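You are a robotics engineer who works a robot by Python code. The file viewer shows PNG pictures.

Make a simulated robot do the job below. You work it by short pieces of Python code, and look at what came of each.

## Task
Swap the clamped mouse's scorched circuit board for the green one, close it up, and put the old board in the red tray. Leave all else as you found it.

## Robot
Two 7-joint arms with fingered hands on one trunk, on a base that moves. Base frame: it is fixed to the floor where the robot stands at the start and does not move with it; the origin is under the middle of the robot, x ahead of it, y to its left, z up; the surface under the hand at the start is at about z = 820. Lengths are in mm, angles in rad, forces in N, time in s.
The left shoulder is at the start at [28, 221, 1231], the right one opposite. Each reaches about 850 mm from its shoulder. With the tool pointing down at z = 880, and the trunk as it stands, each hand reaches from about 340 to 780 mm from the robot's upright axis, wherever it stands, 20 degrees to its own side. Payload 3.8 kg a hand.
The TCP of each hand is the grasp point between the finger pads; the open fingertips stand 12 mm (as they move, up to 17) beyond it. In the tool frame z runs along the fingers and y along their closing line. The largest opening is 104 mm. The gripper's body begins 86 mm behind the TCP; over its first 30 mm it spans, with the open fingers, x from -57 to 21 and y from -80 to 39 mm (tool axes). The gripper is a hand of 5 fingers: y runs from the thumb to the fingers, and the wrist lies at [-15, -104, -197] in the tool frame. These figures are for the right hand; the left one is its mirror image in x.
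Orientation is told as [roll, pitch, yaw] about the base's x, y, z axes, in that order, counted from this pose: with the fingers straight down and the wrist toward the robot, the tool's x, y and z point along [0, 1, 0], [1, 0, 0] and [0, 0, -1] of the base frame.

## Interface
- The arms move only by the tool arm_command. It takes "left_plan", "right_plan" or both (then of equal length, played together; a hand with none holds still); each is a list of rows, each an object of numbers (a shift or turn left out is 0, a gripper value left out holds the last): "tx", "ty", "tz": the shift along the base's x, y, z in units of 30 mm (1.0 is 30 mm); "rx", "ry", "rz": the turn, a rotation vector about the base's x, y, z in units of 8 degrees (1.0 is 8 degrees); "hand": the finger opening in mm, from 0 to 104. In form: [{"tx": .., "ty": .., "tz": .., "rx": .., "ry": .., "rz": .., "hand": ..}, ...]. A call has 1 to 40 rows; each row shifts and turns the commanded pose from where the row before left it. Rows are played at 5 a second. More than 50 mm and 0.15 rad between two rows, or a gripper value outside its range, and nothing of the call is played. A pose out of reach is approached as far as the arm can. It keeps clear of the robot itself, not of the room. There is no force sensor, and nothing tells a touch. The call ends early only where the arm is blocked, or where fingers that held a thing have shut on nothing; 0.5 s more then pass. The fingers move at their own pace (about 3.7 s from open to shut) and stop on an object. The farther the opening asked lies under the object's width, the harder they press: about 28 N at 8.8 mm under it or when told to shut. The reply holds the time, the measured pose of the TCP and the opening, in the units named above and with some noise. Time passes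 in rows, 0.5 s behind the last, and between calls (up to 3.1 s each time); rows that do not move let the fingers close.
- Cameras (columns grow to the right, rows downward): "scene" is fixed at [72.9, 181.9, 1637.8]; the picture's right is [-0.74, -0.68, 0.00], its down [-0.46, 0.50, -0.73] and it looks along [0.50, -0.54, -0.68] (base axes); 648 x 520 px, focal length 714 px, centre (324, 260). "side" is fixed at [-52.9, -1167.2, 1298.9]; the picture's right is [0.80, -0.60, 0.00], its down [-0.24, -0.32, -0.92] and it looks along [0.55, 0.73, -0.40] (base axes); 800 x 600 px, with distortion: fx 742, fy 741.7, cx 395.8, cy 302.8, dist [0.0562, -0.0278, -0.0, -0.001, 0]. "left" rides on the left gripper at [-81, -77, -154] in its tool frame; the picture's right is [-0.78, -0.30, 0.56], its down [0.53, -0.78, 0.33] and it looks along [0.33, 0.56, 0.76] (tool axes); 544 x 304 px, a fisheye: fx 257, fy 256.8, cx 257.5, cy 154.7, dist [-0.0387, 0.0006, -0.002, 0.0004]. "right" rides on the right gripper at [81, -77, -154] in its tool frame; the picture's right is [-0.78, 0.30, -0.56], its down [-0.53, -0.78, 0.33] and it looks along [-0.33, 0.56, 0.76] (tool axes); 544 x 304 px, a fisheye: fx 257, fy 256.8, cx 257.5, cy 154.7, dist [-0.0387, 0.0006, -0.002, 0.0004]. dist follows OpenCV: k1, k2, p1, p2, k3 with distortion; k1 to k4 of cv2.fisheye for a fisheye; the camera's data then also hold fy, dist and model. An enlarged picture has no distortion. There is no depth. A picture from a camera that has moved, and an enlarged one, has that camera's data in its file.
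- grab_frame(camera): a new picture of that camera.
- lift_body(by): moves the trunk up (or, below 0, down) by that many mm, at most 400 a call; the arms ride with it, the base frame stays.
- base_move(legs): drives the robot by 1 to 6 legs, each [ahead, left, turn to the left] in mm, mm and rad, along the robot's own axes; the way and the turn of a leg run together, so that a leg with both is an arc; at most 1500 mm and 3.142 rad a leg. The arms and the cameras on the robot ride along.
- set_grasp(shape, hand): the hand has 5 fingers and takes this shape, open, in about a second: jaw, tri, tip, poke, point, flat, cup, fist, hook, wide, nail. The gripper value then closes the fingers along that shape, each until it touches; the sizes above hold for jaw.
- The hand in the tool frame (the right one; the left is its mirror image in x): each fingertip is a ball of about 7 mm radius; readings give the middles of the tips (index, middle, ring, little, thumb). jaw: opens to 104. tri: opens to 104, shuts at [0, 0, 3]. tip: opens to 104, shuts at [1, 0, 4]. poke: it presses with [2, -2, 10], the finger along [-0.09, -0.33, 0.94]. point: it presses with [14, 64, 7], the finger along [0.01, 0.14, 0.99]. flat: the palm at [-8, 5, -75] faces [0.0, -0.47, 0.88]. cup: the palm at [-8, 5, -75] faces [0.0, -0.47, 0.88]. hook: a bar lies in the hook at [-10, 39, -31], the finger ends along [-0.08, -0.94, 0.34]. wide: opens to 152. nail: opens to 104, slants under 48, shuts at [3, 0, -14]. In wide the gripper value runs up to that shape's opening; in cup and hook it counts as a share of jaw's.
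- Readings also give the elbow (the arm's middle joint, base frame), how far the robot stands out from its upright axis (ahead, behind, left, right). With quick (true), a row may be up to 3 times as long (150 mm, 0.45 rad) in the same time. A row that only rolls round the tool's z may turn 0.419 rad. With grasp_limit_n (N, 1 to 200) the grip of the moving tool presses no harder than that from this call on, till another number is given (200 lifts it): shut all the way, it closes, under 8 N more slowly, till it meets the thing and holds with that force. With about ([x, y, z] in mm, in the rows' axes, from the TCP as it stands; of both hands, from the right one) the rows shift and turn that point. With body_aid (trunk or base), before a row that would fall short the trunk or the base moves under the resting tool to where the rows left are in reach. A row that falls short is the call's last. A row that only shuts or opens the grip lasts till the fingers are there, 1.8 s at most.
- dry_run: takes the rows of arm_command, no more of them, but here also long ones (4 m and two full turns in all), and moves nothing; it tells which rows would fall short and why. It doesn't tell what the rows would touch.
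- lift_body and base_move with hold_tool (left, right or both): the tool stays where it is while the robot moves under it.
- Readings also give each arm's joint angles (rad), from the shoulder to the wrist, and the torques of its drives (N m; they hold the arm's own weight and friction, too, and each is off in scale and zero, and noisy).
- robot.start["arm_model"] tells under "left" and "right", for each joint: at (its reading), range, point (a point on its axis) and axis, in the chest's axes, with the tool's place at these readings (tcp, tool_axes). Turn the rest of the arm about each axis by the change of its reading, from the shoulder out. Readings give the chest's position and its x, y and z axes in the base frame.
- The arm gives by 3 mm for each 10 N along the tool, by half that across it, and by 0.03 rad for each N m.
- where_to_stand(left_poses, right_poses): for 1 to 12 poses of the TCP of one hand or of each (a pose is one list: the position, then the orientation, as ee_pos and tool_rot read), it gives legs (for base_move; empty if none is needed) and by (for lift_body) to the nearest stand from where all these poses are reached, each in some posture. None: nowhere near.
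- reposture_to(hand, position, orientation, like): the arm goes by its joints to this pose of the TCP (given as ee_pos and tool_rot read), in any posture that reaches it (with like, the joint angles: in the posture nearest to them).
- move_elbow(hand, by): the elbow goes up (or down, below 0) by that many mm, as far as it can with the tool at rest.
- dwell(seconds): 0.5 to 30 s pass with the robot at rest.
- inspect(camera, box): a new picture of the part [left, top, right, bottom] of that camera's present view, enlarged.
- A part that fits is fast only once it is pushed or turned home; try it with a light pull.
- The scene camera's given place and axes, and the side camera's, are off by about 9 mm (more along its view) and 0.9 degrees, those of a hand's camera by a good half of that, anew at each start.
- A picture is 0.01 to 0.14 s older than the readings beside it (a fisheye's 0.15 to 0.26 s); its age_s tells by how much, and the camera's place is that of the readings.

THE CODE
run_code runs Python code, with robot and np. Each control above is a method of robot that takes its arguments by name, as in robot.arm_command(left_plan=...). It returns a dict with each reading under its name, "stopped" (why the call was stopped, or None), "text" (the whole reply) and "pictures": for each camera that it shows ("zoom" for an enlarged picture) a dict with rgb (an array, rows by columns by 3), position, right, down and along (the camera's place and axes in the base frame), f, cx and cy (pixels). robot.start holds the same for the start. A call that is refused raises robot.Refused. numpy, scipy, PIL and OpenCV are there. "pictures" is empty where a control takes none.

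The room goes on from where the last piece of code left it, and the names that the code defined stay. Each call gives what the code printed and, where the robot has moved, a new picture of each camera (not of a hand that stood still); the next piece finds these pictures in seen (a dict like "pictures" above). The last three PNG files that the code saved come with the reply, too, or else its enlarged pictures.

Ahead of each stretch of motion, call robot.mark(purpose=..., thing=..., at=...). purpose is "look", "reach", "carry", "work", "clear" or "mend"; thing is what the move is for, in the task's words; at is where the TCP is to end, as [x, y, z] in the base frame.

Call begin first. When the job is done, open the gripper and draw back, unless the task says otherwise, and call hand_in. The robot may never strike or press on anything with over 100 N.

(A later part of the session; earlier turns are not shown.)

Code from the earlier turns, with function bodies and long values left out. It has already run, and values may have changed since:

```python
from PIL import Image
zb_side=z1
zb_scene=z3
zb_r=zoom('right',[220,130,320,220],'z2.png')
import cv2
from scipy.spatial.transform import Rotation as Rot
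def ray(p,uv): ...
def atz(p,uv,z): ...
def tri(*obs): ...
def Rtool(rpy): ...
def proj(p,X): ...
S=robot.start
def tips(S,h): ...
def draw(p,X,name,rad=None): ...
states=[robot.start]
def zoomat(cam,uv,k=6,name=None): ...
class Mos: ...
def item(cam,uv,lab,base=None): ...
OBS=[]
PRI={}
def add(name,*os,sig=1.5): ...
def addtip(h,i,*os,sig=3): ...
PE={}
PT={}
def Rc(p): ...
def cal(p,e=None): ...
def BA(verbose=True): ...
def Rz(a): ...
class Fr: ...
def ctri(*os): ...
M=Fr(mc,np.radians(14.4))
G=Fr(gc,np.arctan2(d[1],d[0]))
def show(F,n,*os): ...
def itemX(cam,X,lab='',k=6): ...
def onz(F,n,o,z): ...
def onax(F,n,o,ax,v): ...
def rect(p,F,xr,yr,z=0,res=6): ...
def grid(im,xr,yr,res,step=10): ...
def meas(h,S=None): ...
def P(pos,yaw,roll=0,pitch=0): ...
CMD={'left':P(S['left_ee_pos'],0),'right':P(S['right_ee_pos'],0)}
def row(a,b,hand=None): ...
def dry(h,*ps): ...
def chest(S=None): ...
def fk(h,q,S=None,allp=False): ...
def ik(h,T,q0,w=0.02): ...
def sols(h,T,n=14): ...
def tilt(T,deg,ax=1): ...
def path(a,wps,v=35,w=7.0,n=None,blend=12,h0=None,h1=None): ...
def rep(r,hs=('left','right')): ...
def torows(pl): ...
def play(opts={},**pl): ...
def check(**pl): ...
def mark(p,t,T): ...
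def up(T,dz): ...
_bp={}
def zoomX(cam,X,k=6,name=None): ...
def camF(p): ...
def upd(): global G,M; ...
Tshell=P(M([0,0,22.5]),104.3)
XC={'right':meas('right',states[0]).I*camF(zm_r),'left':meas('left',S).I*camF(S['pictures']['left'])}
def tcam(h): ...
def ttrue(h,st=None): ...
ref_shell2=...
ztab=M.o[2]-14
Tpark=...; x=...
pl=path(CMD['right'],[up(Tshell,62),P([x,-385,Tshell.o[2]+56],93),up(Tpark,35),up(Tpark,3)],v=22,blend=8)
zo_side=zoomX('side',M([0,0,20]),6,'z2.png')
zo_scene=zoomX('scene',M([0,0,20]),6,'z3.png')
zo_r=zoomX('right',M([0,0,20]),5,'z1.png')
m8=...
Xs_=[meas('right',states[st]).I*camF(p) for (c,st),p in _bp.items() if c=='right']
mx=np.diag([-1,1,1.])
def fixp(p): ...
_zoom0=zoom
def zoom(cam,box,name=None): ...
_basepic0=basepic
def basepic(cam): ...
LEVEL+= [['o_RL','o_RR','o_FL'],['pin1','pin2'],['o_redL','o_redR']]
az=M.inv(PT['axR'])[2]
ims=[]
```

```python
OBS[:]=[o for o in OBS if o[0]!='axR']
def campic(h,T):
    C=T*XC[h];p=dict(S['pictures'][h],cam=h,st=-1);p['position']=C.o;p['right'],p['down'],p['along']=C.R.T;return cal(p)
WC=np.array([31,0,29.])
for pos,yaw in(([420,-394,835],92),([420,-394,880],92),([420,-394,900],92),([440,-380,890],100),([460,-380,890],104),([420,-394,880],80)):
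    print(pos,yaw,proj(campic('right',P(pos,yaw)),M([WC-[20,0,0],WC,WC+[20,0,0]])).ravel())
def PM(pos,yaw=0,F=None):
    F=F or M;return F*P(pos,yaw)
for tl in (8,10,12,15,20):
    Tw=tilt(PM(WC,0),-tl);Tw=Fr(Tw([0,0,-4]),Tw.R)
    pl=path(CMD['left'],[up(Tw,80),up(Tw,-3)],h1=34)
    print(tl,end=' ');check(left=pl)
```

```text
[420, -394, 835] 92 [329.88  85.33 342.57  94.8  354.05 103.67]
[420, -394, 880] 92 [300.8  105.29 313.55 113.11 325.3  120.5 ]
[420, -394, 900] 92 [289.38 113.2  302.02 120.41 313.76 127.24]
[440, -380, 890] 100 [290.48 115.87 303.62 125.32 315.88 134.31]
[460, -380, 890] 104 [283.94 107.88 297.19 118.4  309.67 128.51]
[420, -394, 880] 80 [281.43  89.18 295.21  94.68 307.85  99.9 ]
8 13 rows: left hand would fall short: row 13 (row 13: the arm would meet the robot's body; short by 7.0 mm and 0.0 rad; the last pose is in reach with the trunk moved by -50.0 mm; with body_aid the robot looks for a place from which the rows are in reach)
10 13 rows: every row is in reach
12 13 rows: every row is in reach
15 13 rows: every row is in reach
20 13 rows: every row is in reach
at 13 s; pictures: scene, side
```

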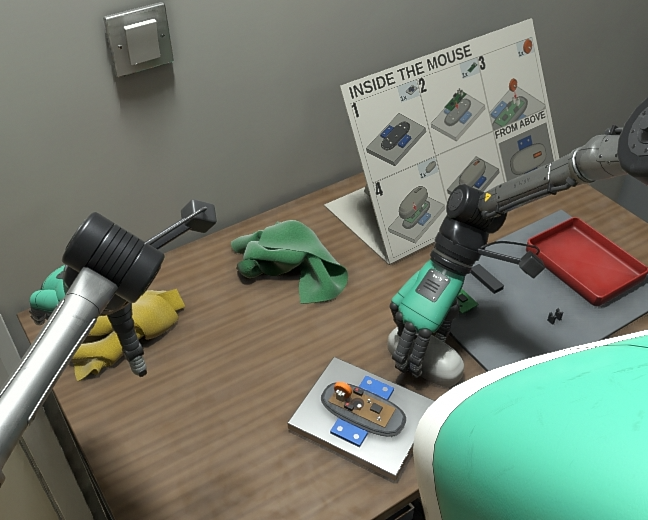

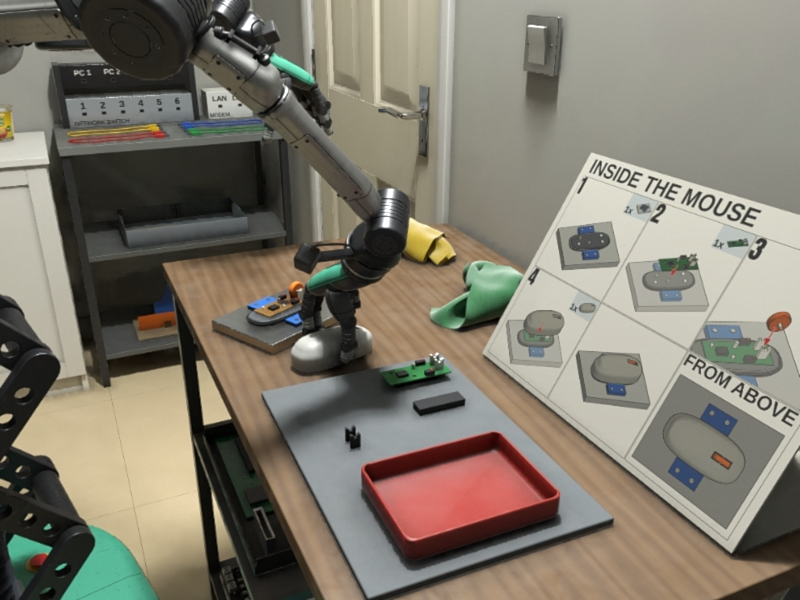

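```python
mark('carry',"mouse's top shell",Tpark)
play(right=path(CMD['right'],[Tpark],n=2))
mark('clear',"mouse's top shell",up(Tpark,48))
Twait=P([420,-400,884],80)
pl=[(Tpark,70)]+path(Tpark,[up(Tpark,34),Twait],v=15,w=5,blend=5)
if check(right=pl): play(right=pl)
Tw=tilt(PM(WC,0),-14);Tw=Fr(Tw([0,0,-4]),Tw.R)
mark('reach',"mouse's wheel",Tw)
rep(robot.set_grasp(shape='tip',hand='left'),['left'])
pl=path(CMD['left'],[up(Tw,80),up(Tw,24)],v=30,h1=34)
if check(left=pl): play(left=pl)
zoomX('side',M(WC+[0,0,10]),6,'z1.png');zoomX('right',M(WC+[0,0,10]),5,'z2.png');zoomX('left',M(WC+[0,0,10]),4,'z3.png');
```

```text
st 6 t 14.1 stopped None chest [-10.7, -0.5, 1232.8]
["right joints allow a turn about the tool's z of"] [[3.665, 0.0]]
right [ 420.7 -394.1  835.4] [-0.06  0.11 92.19] err [ 0.7  -0.1   0.28] [-0.11 -0.06  0.19] w 50.4 tri
  tips [[8.0, 32.8, 3.8], [-8.2, 31.8, 4.3], [-25.3, -5.3, -65.2], [-37.1, -5.7, -70.6], [0.0, -33.4, 2.6]]
  q [-1.155, 2.251, 0.218, 1.279, -0.019, 1.002, 0.859] tau [11.11, 3.46, 4.25, -3.16, 0.57, 0.52, -0.02] elbow [216.1, -446.2, 1266.6]
8 rows: every row is in reach
st 7 t 16.9 stopped None chest [-10.8, -0.7, 1232.8]
["right joints allow a turn about the tool's z of"] [[4.189, -6.283]]
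right [ 418.7 -400.5  883.6] [ 0.   -0.06 79.93] err [-1.3 -0.5 -0.4] [ 0.06 -0.01 -0.07] w 71.3 tri
  tips [[8.7, 41.3, 3.5], [-9.0, 41.9, 3.7], [-24.5, -6.1, -54.8], [-35.8, -7.9, -61.4], [0.3, -42.7, 3.1]]
  q [-0.871, 2.178, 0.058, 1.447, -0.028, 0.915, 1.045] tau [10.2, 6.18, 4.42, -2.82, 0.64, 0.36, 0.03] elbow [181.0, -460.1, 1308.0]
st 8 t 17.8 stopped None chest [-10.9, -0.6, 1232.8]
left [ 596.4  -20.9 1044.6] [-0.06  0.06  0.  ] err [ 0.1 -0.2 -0.3] [-0.06  0.06  0.  ] w 103.7 tip
  tips [[0.2, 57.7, 2.8], [9.3, -2.7, -46.9], [25.0, -7.1, -52.0], [35.8, -8.9, -57.2], [0.3, -60.0, 2.4]]
  q [1.571, 0.271, -1.452, 1.377, -2.231, 1.367, -2.007] tau [17.21, -0.16, 8.2, 1.4, -0.83, -0.19, 0.14] elbow [317.2, 273.8, 1214.9]
14 rows: every row is in reach
st 9 t 21.0 stopped None chest [-12.0, -0.1, 1233.7]
["left joints allow a turn about the tool's z of"] [[1.396, -0.175]]
left [ 449.2 -249.9  893.3] [-13.92   0.    14.61] err [-0.86 -0.16  0.79] [0.07 0.02 0.09] w 32.2 tip
  tips [[-0.8, 24.1, 4.0], [8.2, -3.0, -46.5], [24.9, -7.3, -54.7], [36.7, -7.9, -61.0], [0.2, -24.6, 3.1]]
  q [1.297, -0.312, -1.702, 1.14, -2.548, 1.37, -1.183] tau [13.83, -2.63, 6.8, 1.93, -1.06, 0.06, 0.18] elbow [279.9, 105.2, 1138.0]
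at 21 s; pictures: scene, right, left, side, z1.png, z2.png, z3.png
```

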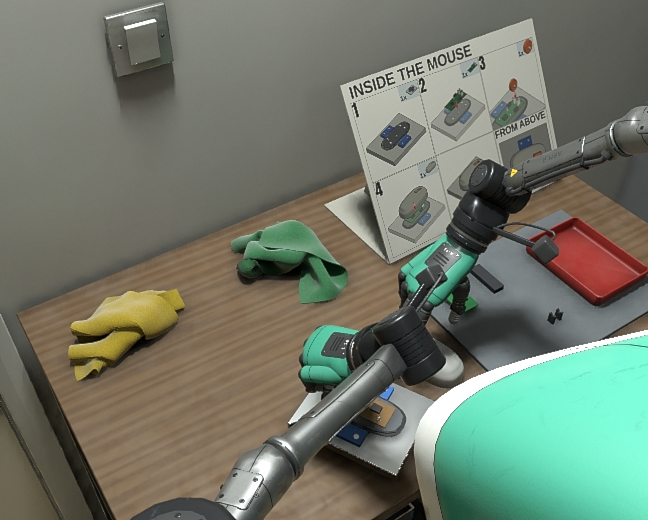

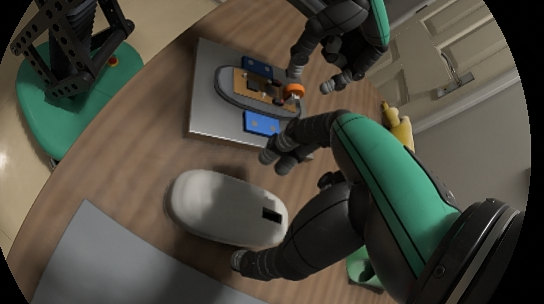

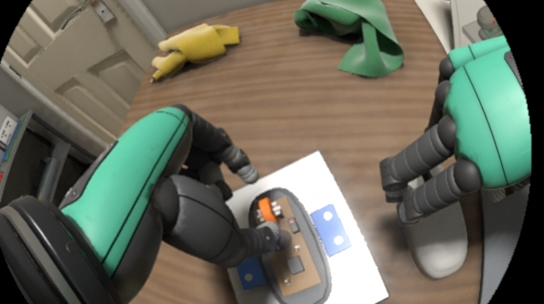

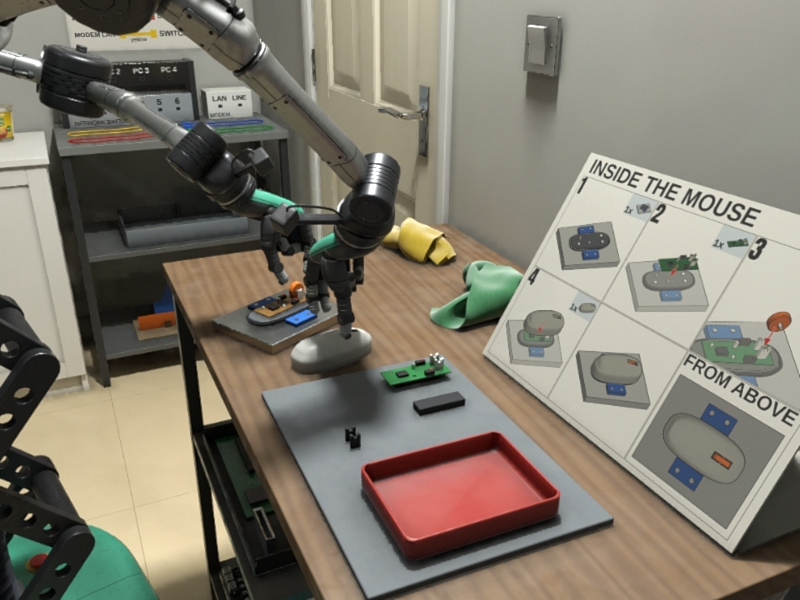

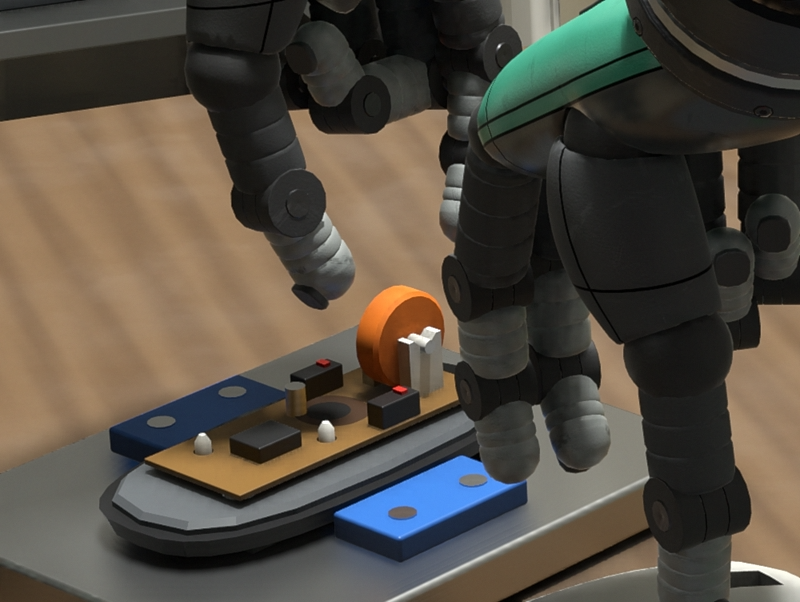

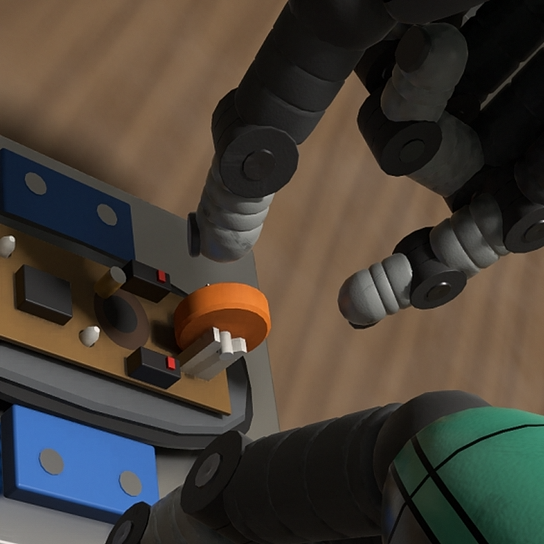

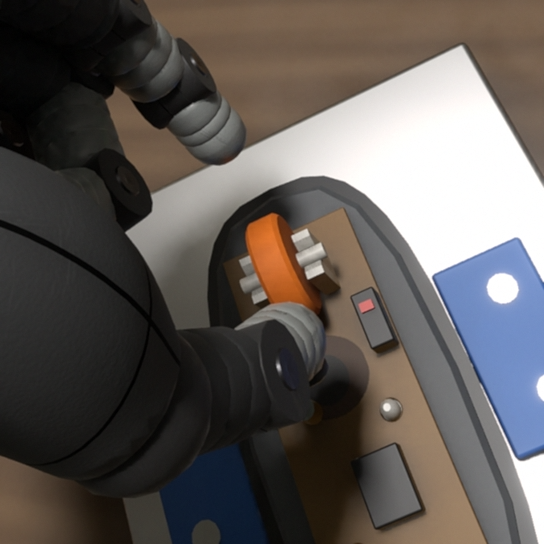

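```python
def ctips(h): return CMD[h](np.array(states[-1][h+'_fingertips']))
tp=ctips('left')
its=[itemX('left',PT[n],n) for n in('s_RR','s_FR','s_RL','pin1','pin2','o_redR')]+[itemX('left',tp[0],'index'),itemX('left',tp[4],'thumb')]
its+=[itemX('right',PT[n],n) for n in('s_RR','s_FR','s_RL','s_FL','o_redL','o_redR')]+[itemX('right',tp[0],'index'),itemX('right',tp[4],'thumb'),itemX('side',tp[4],'thumb'),itemX('side',tp[0],'index')]
tr=ctips('right');its+=[itemX('side',tr[0],'Rindex'),itemX('right',tr[0],'Rindex')]
m9=Mos(its,'z1.png',half=80,sc=1.5,cols=5)
```

```text
at 21 s; pictures: z1.png
```

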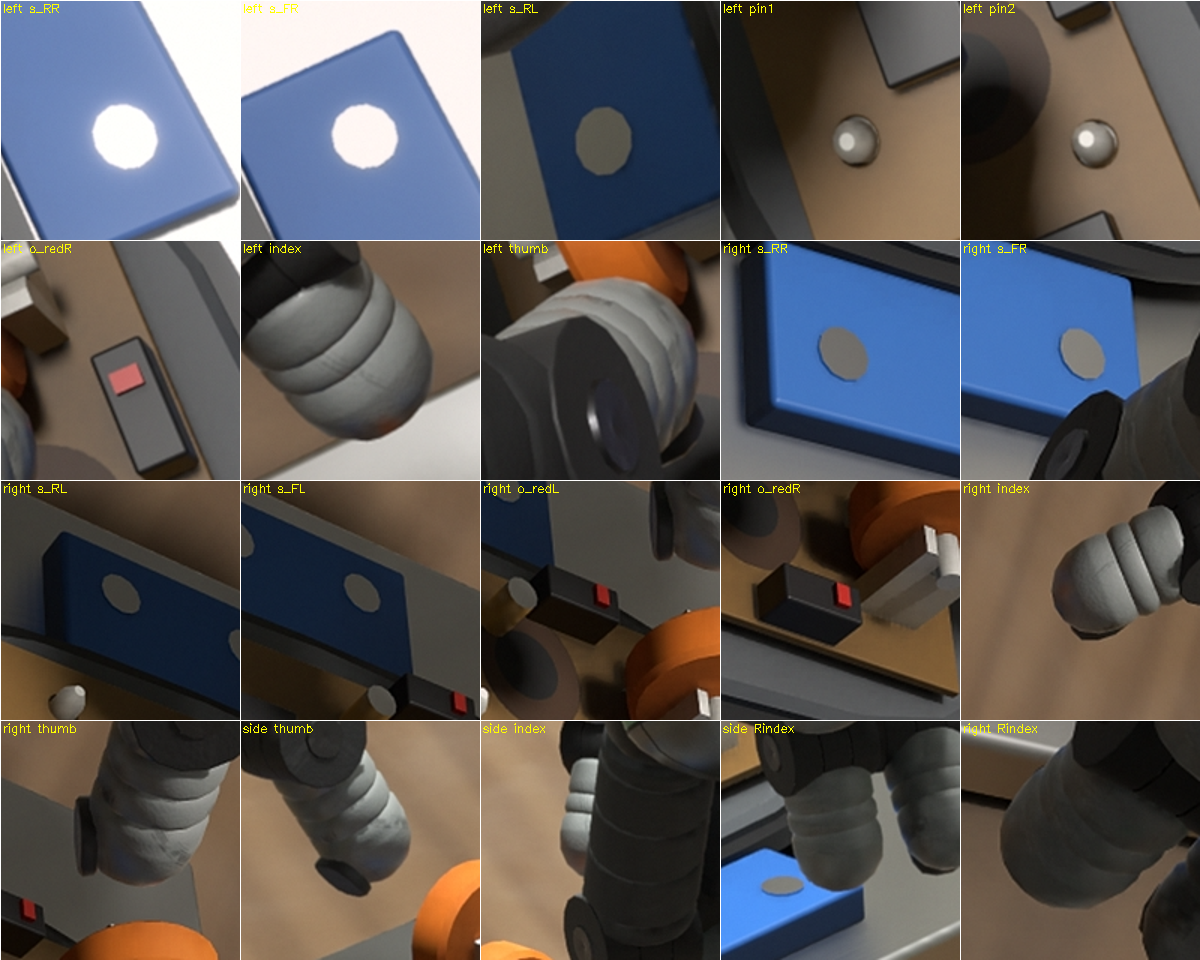

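```python
def addtip(h,i,*os,sig=2.5):
    st=os[0][0]['st'];s=states[st];n=f'tip_{h}{i}_{st}';PRI[n]=(s['cmd'][h](np.array(s[h+'_fingertips'][i])),1.0);add(n,*os,sig=sig)
add('s_RR',m9(125,136),m9(843,353),sig=.8);add('s_FR',m9(365,135.5),m9(1082.5,353.5),sig=.8);add('s_RL',m9(603.5,141),m9(121,593.5),sig=.8);add('s_FL',m9(362,593),sig=.8)
add('pin1',m9(847,142),m9(79.5,691),sig=.8);add('pin2',m9(1086,138.5),sig=.8);add('o_redR',m9(126,378),m9(844.5,594.5),sig=.8);add('o_redL',m9(603,594),sig=.8);add('o_cap',m9(522,591),sig=.8)
addtip('left',0,m9(361,369),m9(1095,591));addtip('left',0,m9(602,832),sig=4)
addtip('left',4,m9(141,838),m9(365,839));addtip('left',4,m9(607,368),sig=5)
addtip('right',0,m9(837,846),m9(1069,841))
BA(['tip_left0_9','tip_left4_9','tip_right0_9','pin']);upd()
for k in('tip_left0_9','tip_left4_9','tip_right0_9'): print(k,M.inv(PT[k]),M.inv(PRI[k][0]))
for k,v in PE.items(): print(k,v)
def circ(c,r,ax=1,n=24):
    t=np.linspace(0,2*np.pi,n+1);o=[i for i in range(3) if i!=ax];X=np.tile(np.array(c,float),(n+1,1));X[:,o[0]]+=r*np.cos(t);X[:,o[1]]+=r*np.sin(t);return X
def overlay(p,lines,name=None,sc=1,col=(0,255,255),crop=None):
    im=cv2.resize(np.ascontiguousarray(p['rgb']),None,fx=sc,fy=sc,interpolation=cv2.INTER_CUBIC)
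    for L in lines:
        uv=(proj(cal(p),L)+.5)*sc-.5;cv2.polylines(im,[(uv*16).astype(np.int32)],False,col,1,cv2.LINE_AA,4)
    if crop is not None:
        X,hw=crop;u,v=(proj(cal(p),X)[0]*sc).astype(int);im=np.array(Image.fromarray(im).crop((u-hw,v-hw,u+hw,v+hw)))
    if name: Image.fromarray(im).save(name)
    return im
WHEEL=[circ([0,y,0],r) for y,r in((-4,11),(4,11),(-3,12),(3,12),(-10,2),(10,2))]
ims=[overlay(zoomX(c,M(WC)),[M(WC+L) for L in WHEEL],sc=2,crop=(M(WC),220)) for c in('left','right','side')]
Image.fromarray(np.hstack(ims)).save('z1.png')
```

```text
cost 41.43650057116368 223
scene [ -5.25 -15.45 -17.07   0.87  -1.67  -5.96] [1.76 1.76 1.46 1.64 1.72 1.74]
side [-4.67 -3.   -2.11  1.77 -2.33  4.46] [1.44 1.69 1.58 1.77 1.46 2.07]
left [-2.36 12.62  5.26 -2.53 -1.08 -0.07] [4.39 3.03 2.32 0.85 1.02 0.85]
right [ 7.09  0.49  2.13 -3.58 -1.21  1.71] [2.03 1.75 1.62 0.53 0.58 0.54]
pin1 [ 390.77 -256.67  855.12] [0.32 0.36 0.48] [0.88 0.47 0.28 0.22 0.28]
pin2 [ 418.56 -267.99  855.16] [0.33 0.36 0.48] [0.76 0.34 0.13 0.11]
tip_left0_9 [ 474.22 -245.56  890.01] [0.52 0.53 0.68] [0.68 1.6  1.32]
tip_left4_9 [ 427.54 -256.64  889.82] [0.52 0.61 0.64] [5.65 2.8  1.37]
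tip_right0_9 [ 417.6  -358.52  879.72] [0.57 0.65 0.7 ] [0.69 1.41]
Fr([ 420.19 -258.29  835.42], rpy_deg [ 0.    0.   14.55]) Fr([ 465.55 -521.74  839.54], rpy_deg [  0.     0.   -13.48])
tip_left0_9 [55.49 -1.25 54.59] [55.16 -0.99 53.4 ]
tip_left4_9 [ 7.53 -0.25 54.4 ] [ 6.46  0.22 54.04]
tip_right0_9 [-27.68 -96.37  44.3 ] [-26.54 -95.94  45.08]
('left', 0) [-0.74  0.52  0.2   0.04  0.23 -0.04]
('right', 0) [ 0.03 -0.39  0.47  0.02  0.19  0.07]
('right', 2) [ 1.51  0.35 -0.88  0.32 -0.44 -0.3 ]
('right', 3) [ 0.29  0.12  0.7  -0.42 -0.15  0.03]
('right', 5) [-0.08  0.37 -0.3   0.11  0.14 -0.15]
('left', 9) [ 0.58  0.03  0.1  -0.08 -0.25  0.04]
('right', 9) [-1.32 -0.43  0.12 -0.1   0.2   0.36]
at 21 s; pictures: z1.png
```

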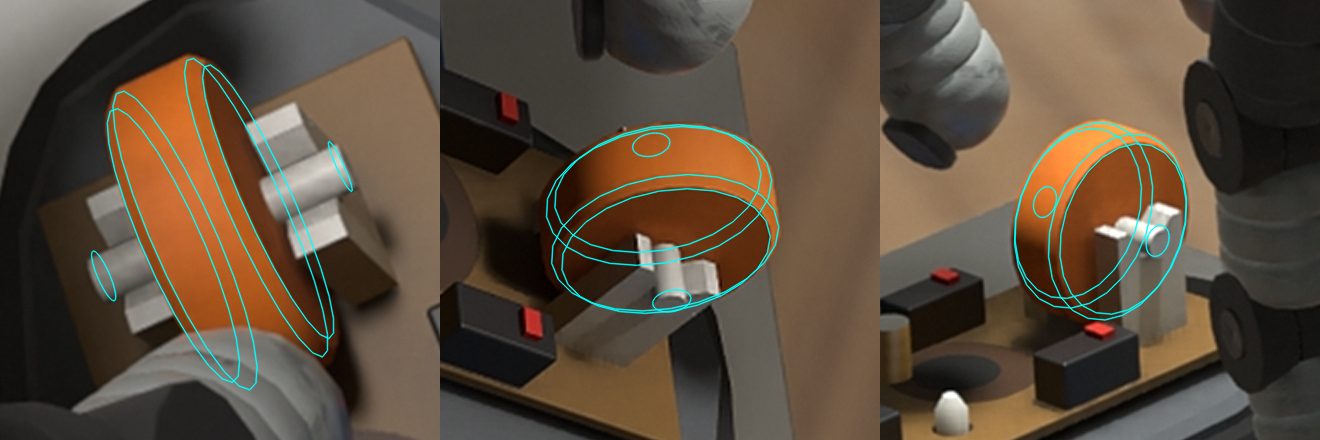

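```python
def sh(T,d,F=None): return Fr(T.o+(F or M).R@np.array(d,float),T.R)
Tw=sh(CMD['left'],[-1.0,0.6,-25.2])
mark('reach',"mouse's wheel",Tw)
pl=path(CMD['left'],[Tw],v=8)+[(Tw,14),(Tw,14),(Tw,14)]
if check(left=pl): play(dict(grasp_limit_n=7),left=pl)
ref_w={c:zoomX(c,M(WC),6,f'z{i+1}.png') for i,c in enumerate(('side','right','left'))}
```

```text
9 rows: every row is in reach
st 10 t 24.2 stopped None chest [-11.6, 0.1, 1233.9]
["left joints allow a turn about the tool's z of"] [[1.396, -0.175]]
left [ 449.4 -250.9  866.4] [-13.92   0.    14.61] err [ 0.45 -1.49 -0.91] [0.07 0.02 0.09] w 18.1 tip
  tips [[-0.4, 17.7, 5.0], [7.3, -2.9, -54.6], [24.8, -7.1, -63.1], [36.0, -7.0, -68.4], [0.3, -18.6, 3.1]]
  q [1.206, -0.321, -1.682, 1.089, -2.641, 1.346, -1.204] tau [11.75, -6.05, 6.56, 3.06, -0.54, -0.16, 0.08] elbow [269.3, 101.6, 1116.8]
at 24 s; pictures: scene, left, side, z1.png, z2.png, z3.png
```

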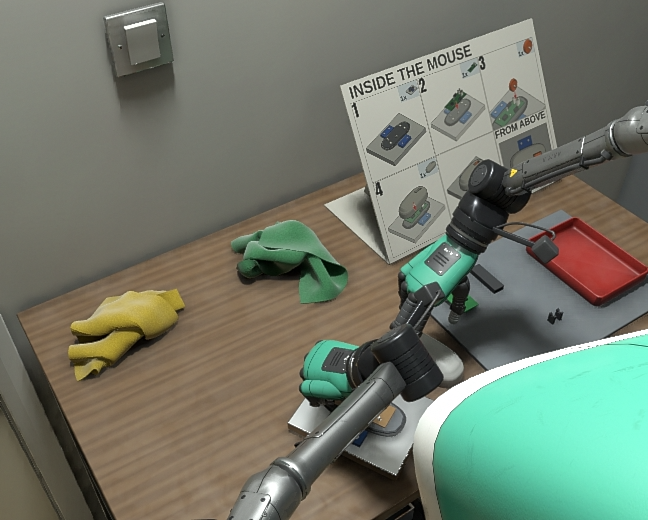

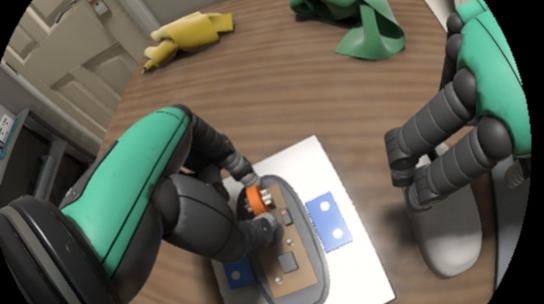

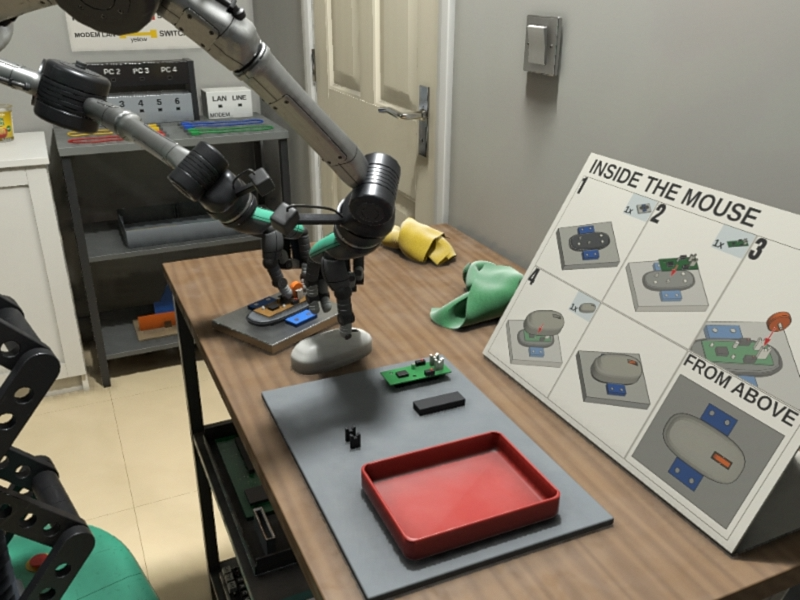

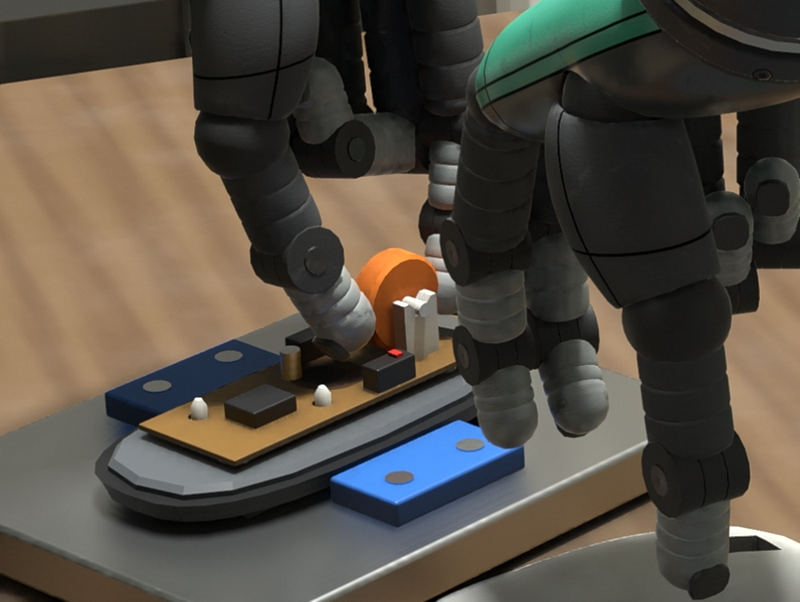

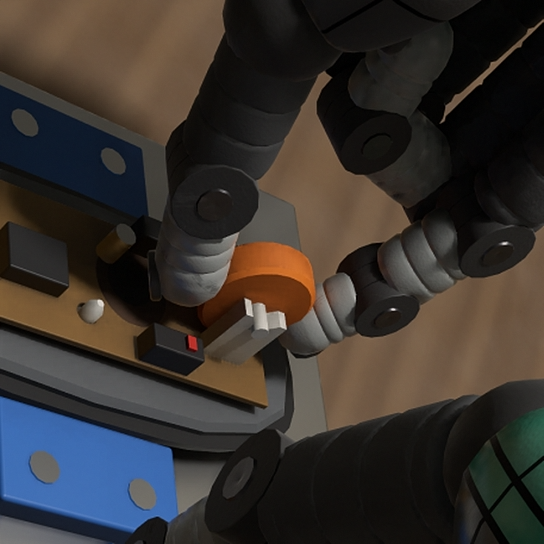

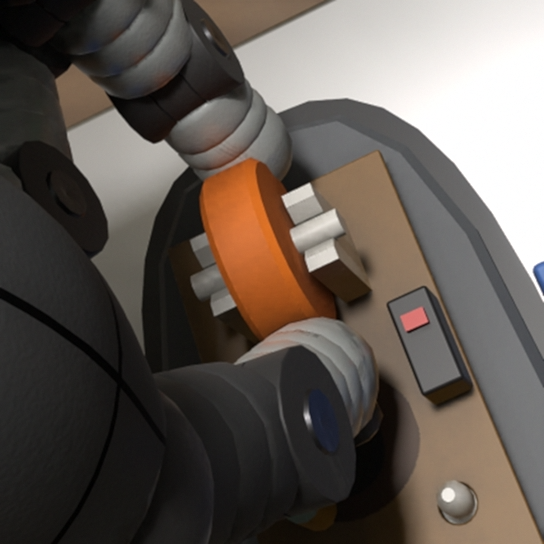

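```python
show(M,'thumb',(ref_w['side'],(345,325)),(ref_w['right'],(192,272)),(ref_w['left'],(317,380)))
mark('work',"mouse's wheel",up(Tw,22))
play(left=path(CMD['left'],[up(Tw,22)],v=5))
ref_w2={c:zoomX(c,M(WC+[0,0,22 if c=='left' else 10]),6,f'z{i+1}.png') for i,c in enumerate(('side','right','left'))}
```

```text
thumb [13.63  0.24 28.19] [0.51 0.51 0.28]
st 11 t 26.0 stopped None chest [-12.0, -0.1, 1233.9]
["left joints allow a turn about the tool's z of"] [[1.396, -0.175]]
left [ 449.7 -251.3  889. ] [-13.92   0.    14.5 ] err [ 0.75 -1.89 -0.31] [ 0.07  0.02 -0.03] w 18.1 tip
  tips [[0.9, 16.1, 4.8], [8.4, -1.9, -58.1], [24.6, -3.9, -66.5], [36.5, -5.0, -71.0], [0.3, -18.5, 2.6]]
  q [1.243, -0.312, -1.656, 1.133, -2.615, 1.386, -1.216] tau [13.23, -3.75, 6.34, 2.65, -0.97, 0.13, 0.17] elbow [277.2, 103.1, 1126.2]
at 26 s; pictures: scene, left, side, z1.png, z2.png, z3.png
```

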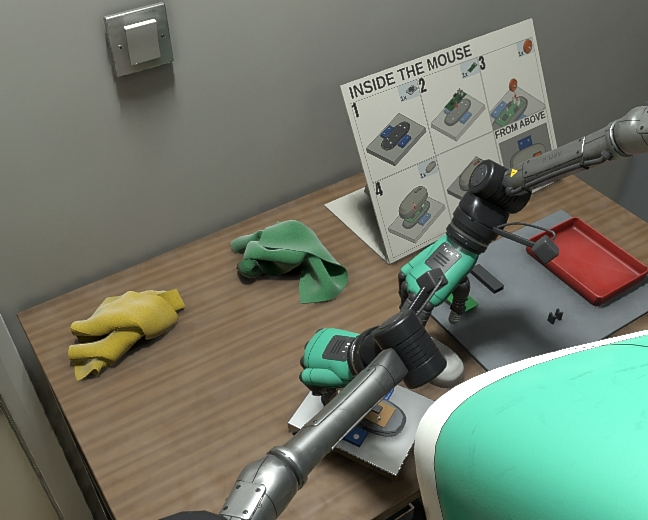

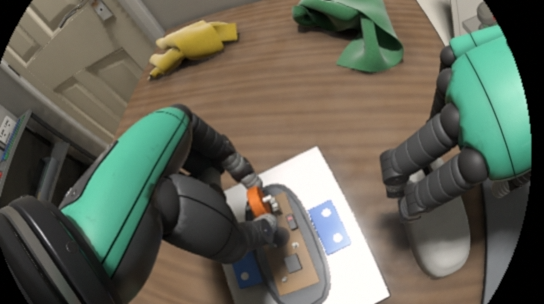

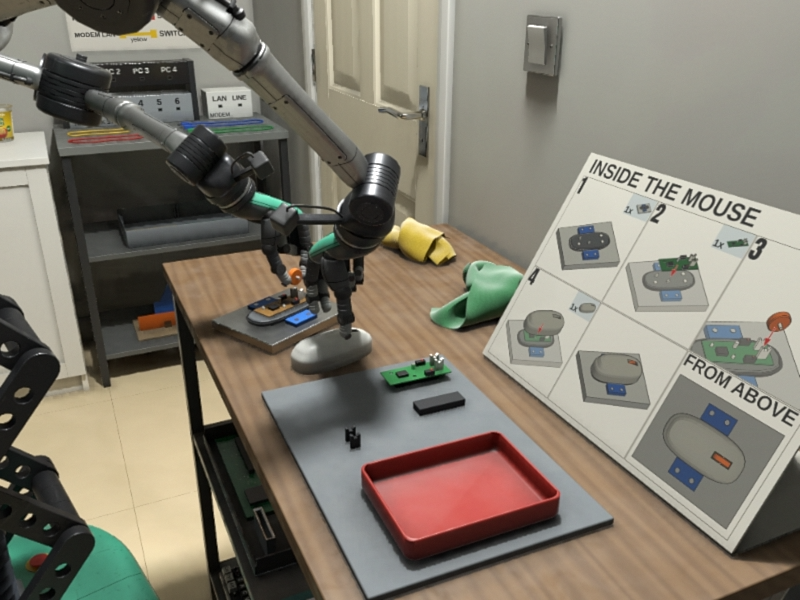

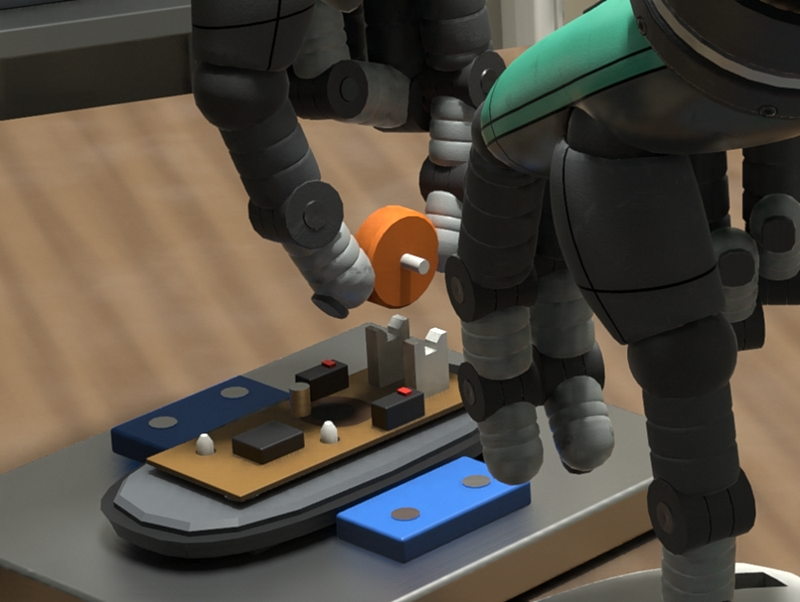

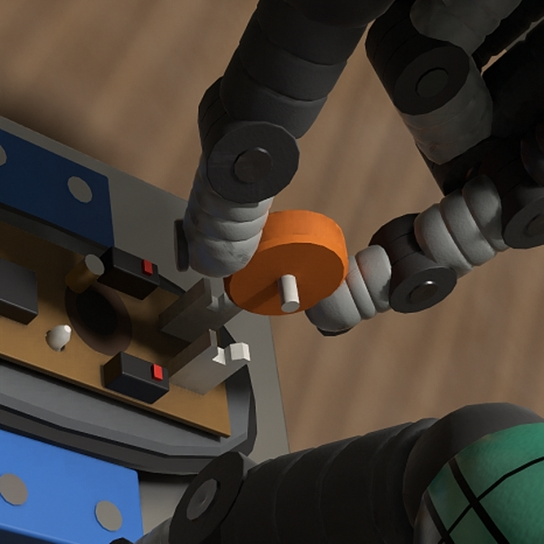

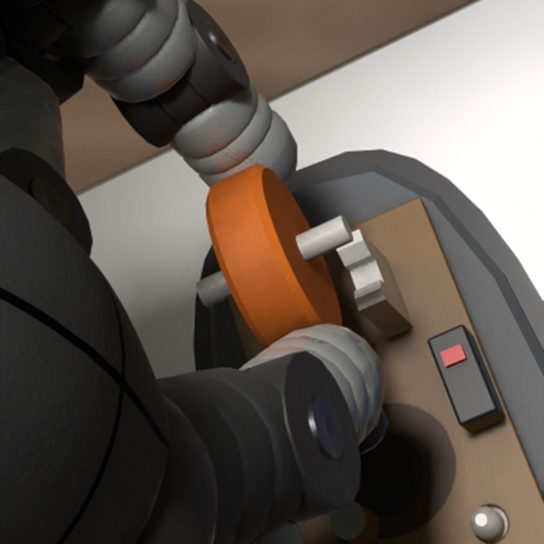

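```python
for pos,yaw in(([500,-90,920],-20),([470,-100,900],-20),([460,-110,900],-35),([470,-100,900],0),([450,-110,900],-50)):
    T=tilt(P(pos,yaw),-14)
    print(pos,yaw,proj(campic('left',T),M([[-28,9,15],[-4,-9,15],[31,0,30]])).ravel(),campic('left',T)['position'],proj(cal(basepic('scene')),[campic('left',T)['position'],T([15,-104,-197])]).ravel())
    check(left=path(CMD['left'],[up(CMD['left'],10),T]))
Tb=PM([15,0,23],90)
check(right=path(CMD['right'],[up(Tb,38),up(Tb,-2)]))
```

```text
[500, -90, 920] -20 [463.18 170.95 449.14 147.79 422.51 134.35] [ 415.29 -102.7  1090.48] [271.59 359.22 177.15 409.59]
8 rows: every row is in reach
[470, -100, 900] -20 [443.95 151.63 428.08 127.79 396.98 112.91] [ 385.29 -112.7  1070.48] [300.69 382.84 209.7  435.25]
8 rows: every row is in reach
[460, -110, 900] -35 [406.97 120.81 386.39 103.38 353.21  96.6 ] [ 374.89 -100.34 1070.48] [299.21 396.25 192.11 428.58]
10 rows: every row is in reach
[470, -100, 900] 0 [461.82 211.71 456.11 180.52 430.09 154.79] [ 394.75 -140.9  1070.48] [313.83 361.45 256.54 431.62]
7 rows: every row is in reach
[450, -110, 900] -50 [367.39  97.33 344.42  86.81 312.06  87.19] [ 370.29  -78.64 1070.48] [286.43 412.5  170.36 421.49]
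12 rows: every row is in reach
8 rows: every row is in reach
at 26 s; pictures: scene, side
```

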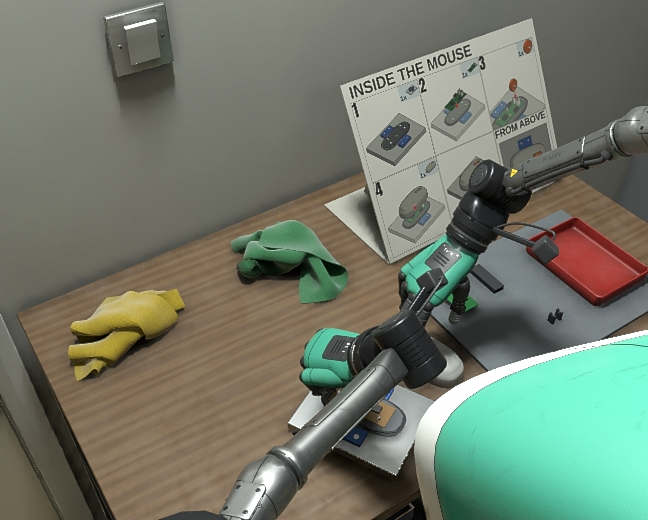

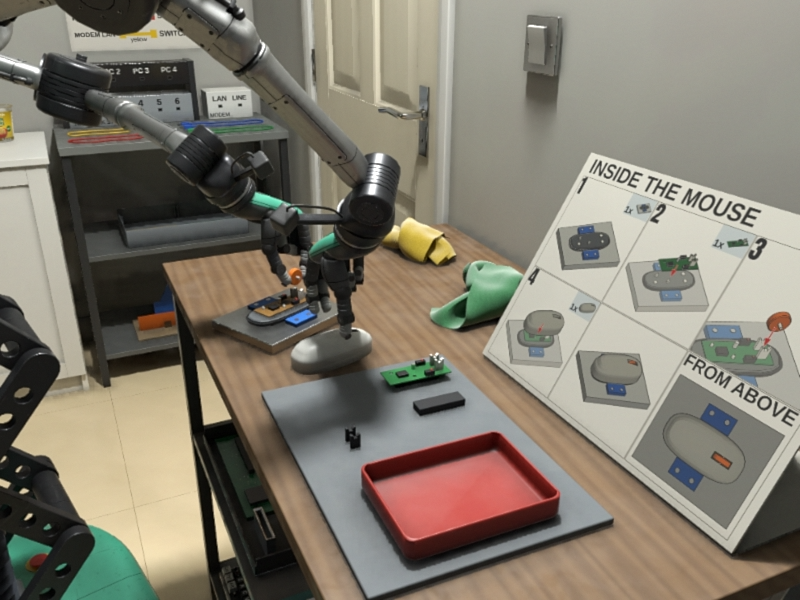

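```python
TLwait=tilt(P([468,-100,900],-20),-14)
pll=path(CMD['left'],[up(CMD['left'],12),TLwait],v=25,w=5,blend=6)
plr=[(CMD['right'],None)]*3+path(CMD['right'],[sh(Tb,[-15,-80,38]),up(Tb,40),up(Tb,20)],v=25,w=5,blend=6,h1=46)
mark('reach','scorched circuit board',Tb)
if check(left=pll,right=plr): play(left=pll,right=plr)
tp=ctips('right')
its=[itemX('left',PT[n],n) for n in('s_RR','s_RL','s_FL','pin1','pin2')]
its+=[itemX('right',PT[n],n) for n in('s_RR','s_FR','s_RL','pin1','pin2','o_redL','o_redR')]+[itemX('right',tp[0],'index'),itemX('right',tp[1],'mid'),itemX('right',tp[4],'thumb'),itemX('side',tp[0],'index'),itemX('side',tp[1],'mid'),itemX('side',tp[4],'thumb'),itemX('left',tp[4],'thumb'),itemX('scene',tp[4],'thumb')]
m10=Mos(its,'z1.png',half=80,sc=1.5,cols=5)
zoomX('side',M([10,0,30]),6,'z2.png');zoomX('right',M([10,0,30]),4,'z3.png');
```

```text
14 rows: every row is in reach
st 12 t 29.2 stopped None chest [-11.7, -0.1, 1233.2]
["left joints allow a turn about the tool's z of", "right joints allow a turn about the tool's z of"] [[0.524, -2.094], [3.142, -0.524]]
left [ 468.7 -101.6  898.1] [-13.81   0.29 -19.65] err [ 0.7 -1.6 -1.9] [0.28 0.2  0.35] w 17.3 tip
  tips [[-1.2, 15.2, 5.6], [8.4, -1.9, -58.1], [24.6, -3.9, -66.5], [36.5, -5.0, -71.0], [-1.2, -18.4, 2.8]]
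  q [1.363, 0.379, -1.684, 1.71, -2.396, 0.927, -1.808] tau [14.53, -0.84, 8.57, 2.03, -0.65, -0.35, 0.18] elbow [298.9, 303.7, 1150.7]
right [ 434.2 -255.7  877.3] [  0.06  -0.23 104.62] err [-0.51 -1.18 -1.12] [0.21 0.11 0.07] w 45.7 tri
  tips [[7.7, 30.0, 3.4], [-8.9, 30.0, 4.2], [-24.5, -6.1, -54.8], [-35.5, -7.6, -60.8], [-0.4, -31.0, 2.9]]
  q [-1.054, 2.44, 0.328, 1.515, -0.11, 0.908, 1.025] tau [12.67, 2.23, 4.83, -2.5, 0.56, 0.35, -0.05] elbow [246.5, -401.4, 1306.4]
at 29 s; pictures: scene, right, left, side, z1.png, z2.png, z3.png
```

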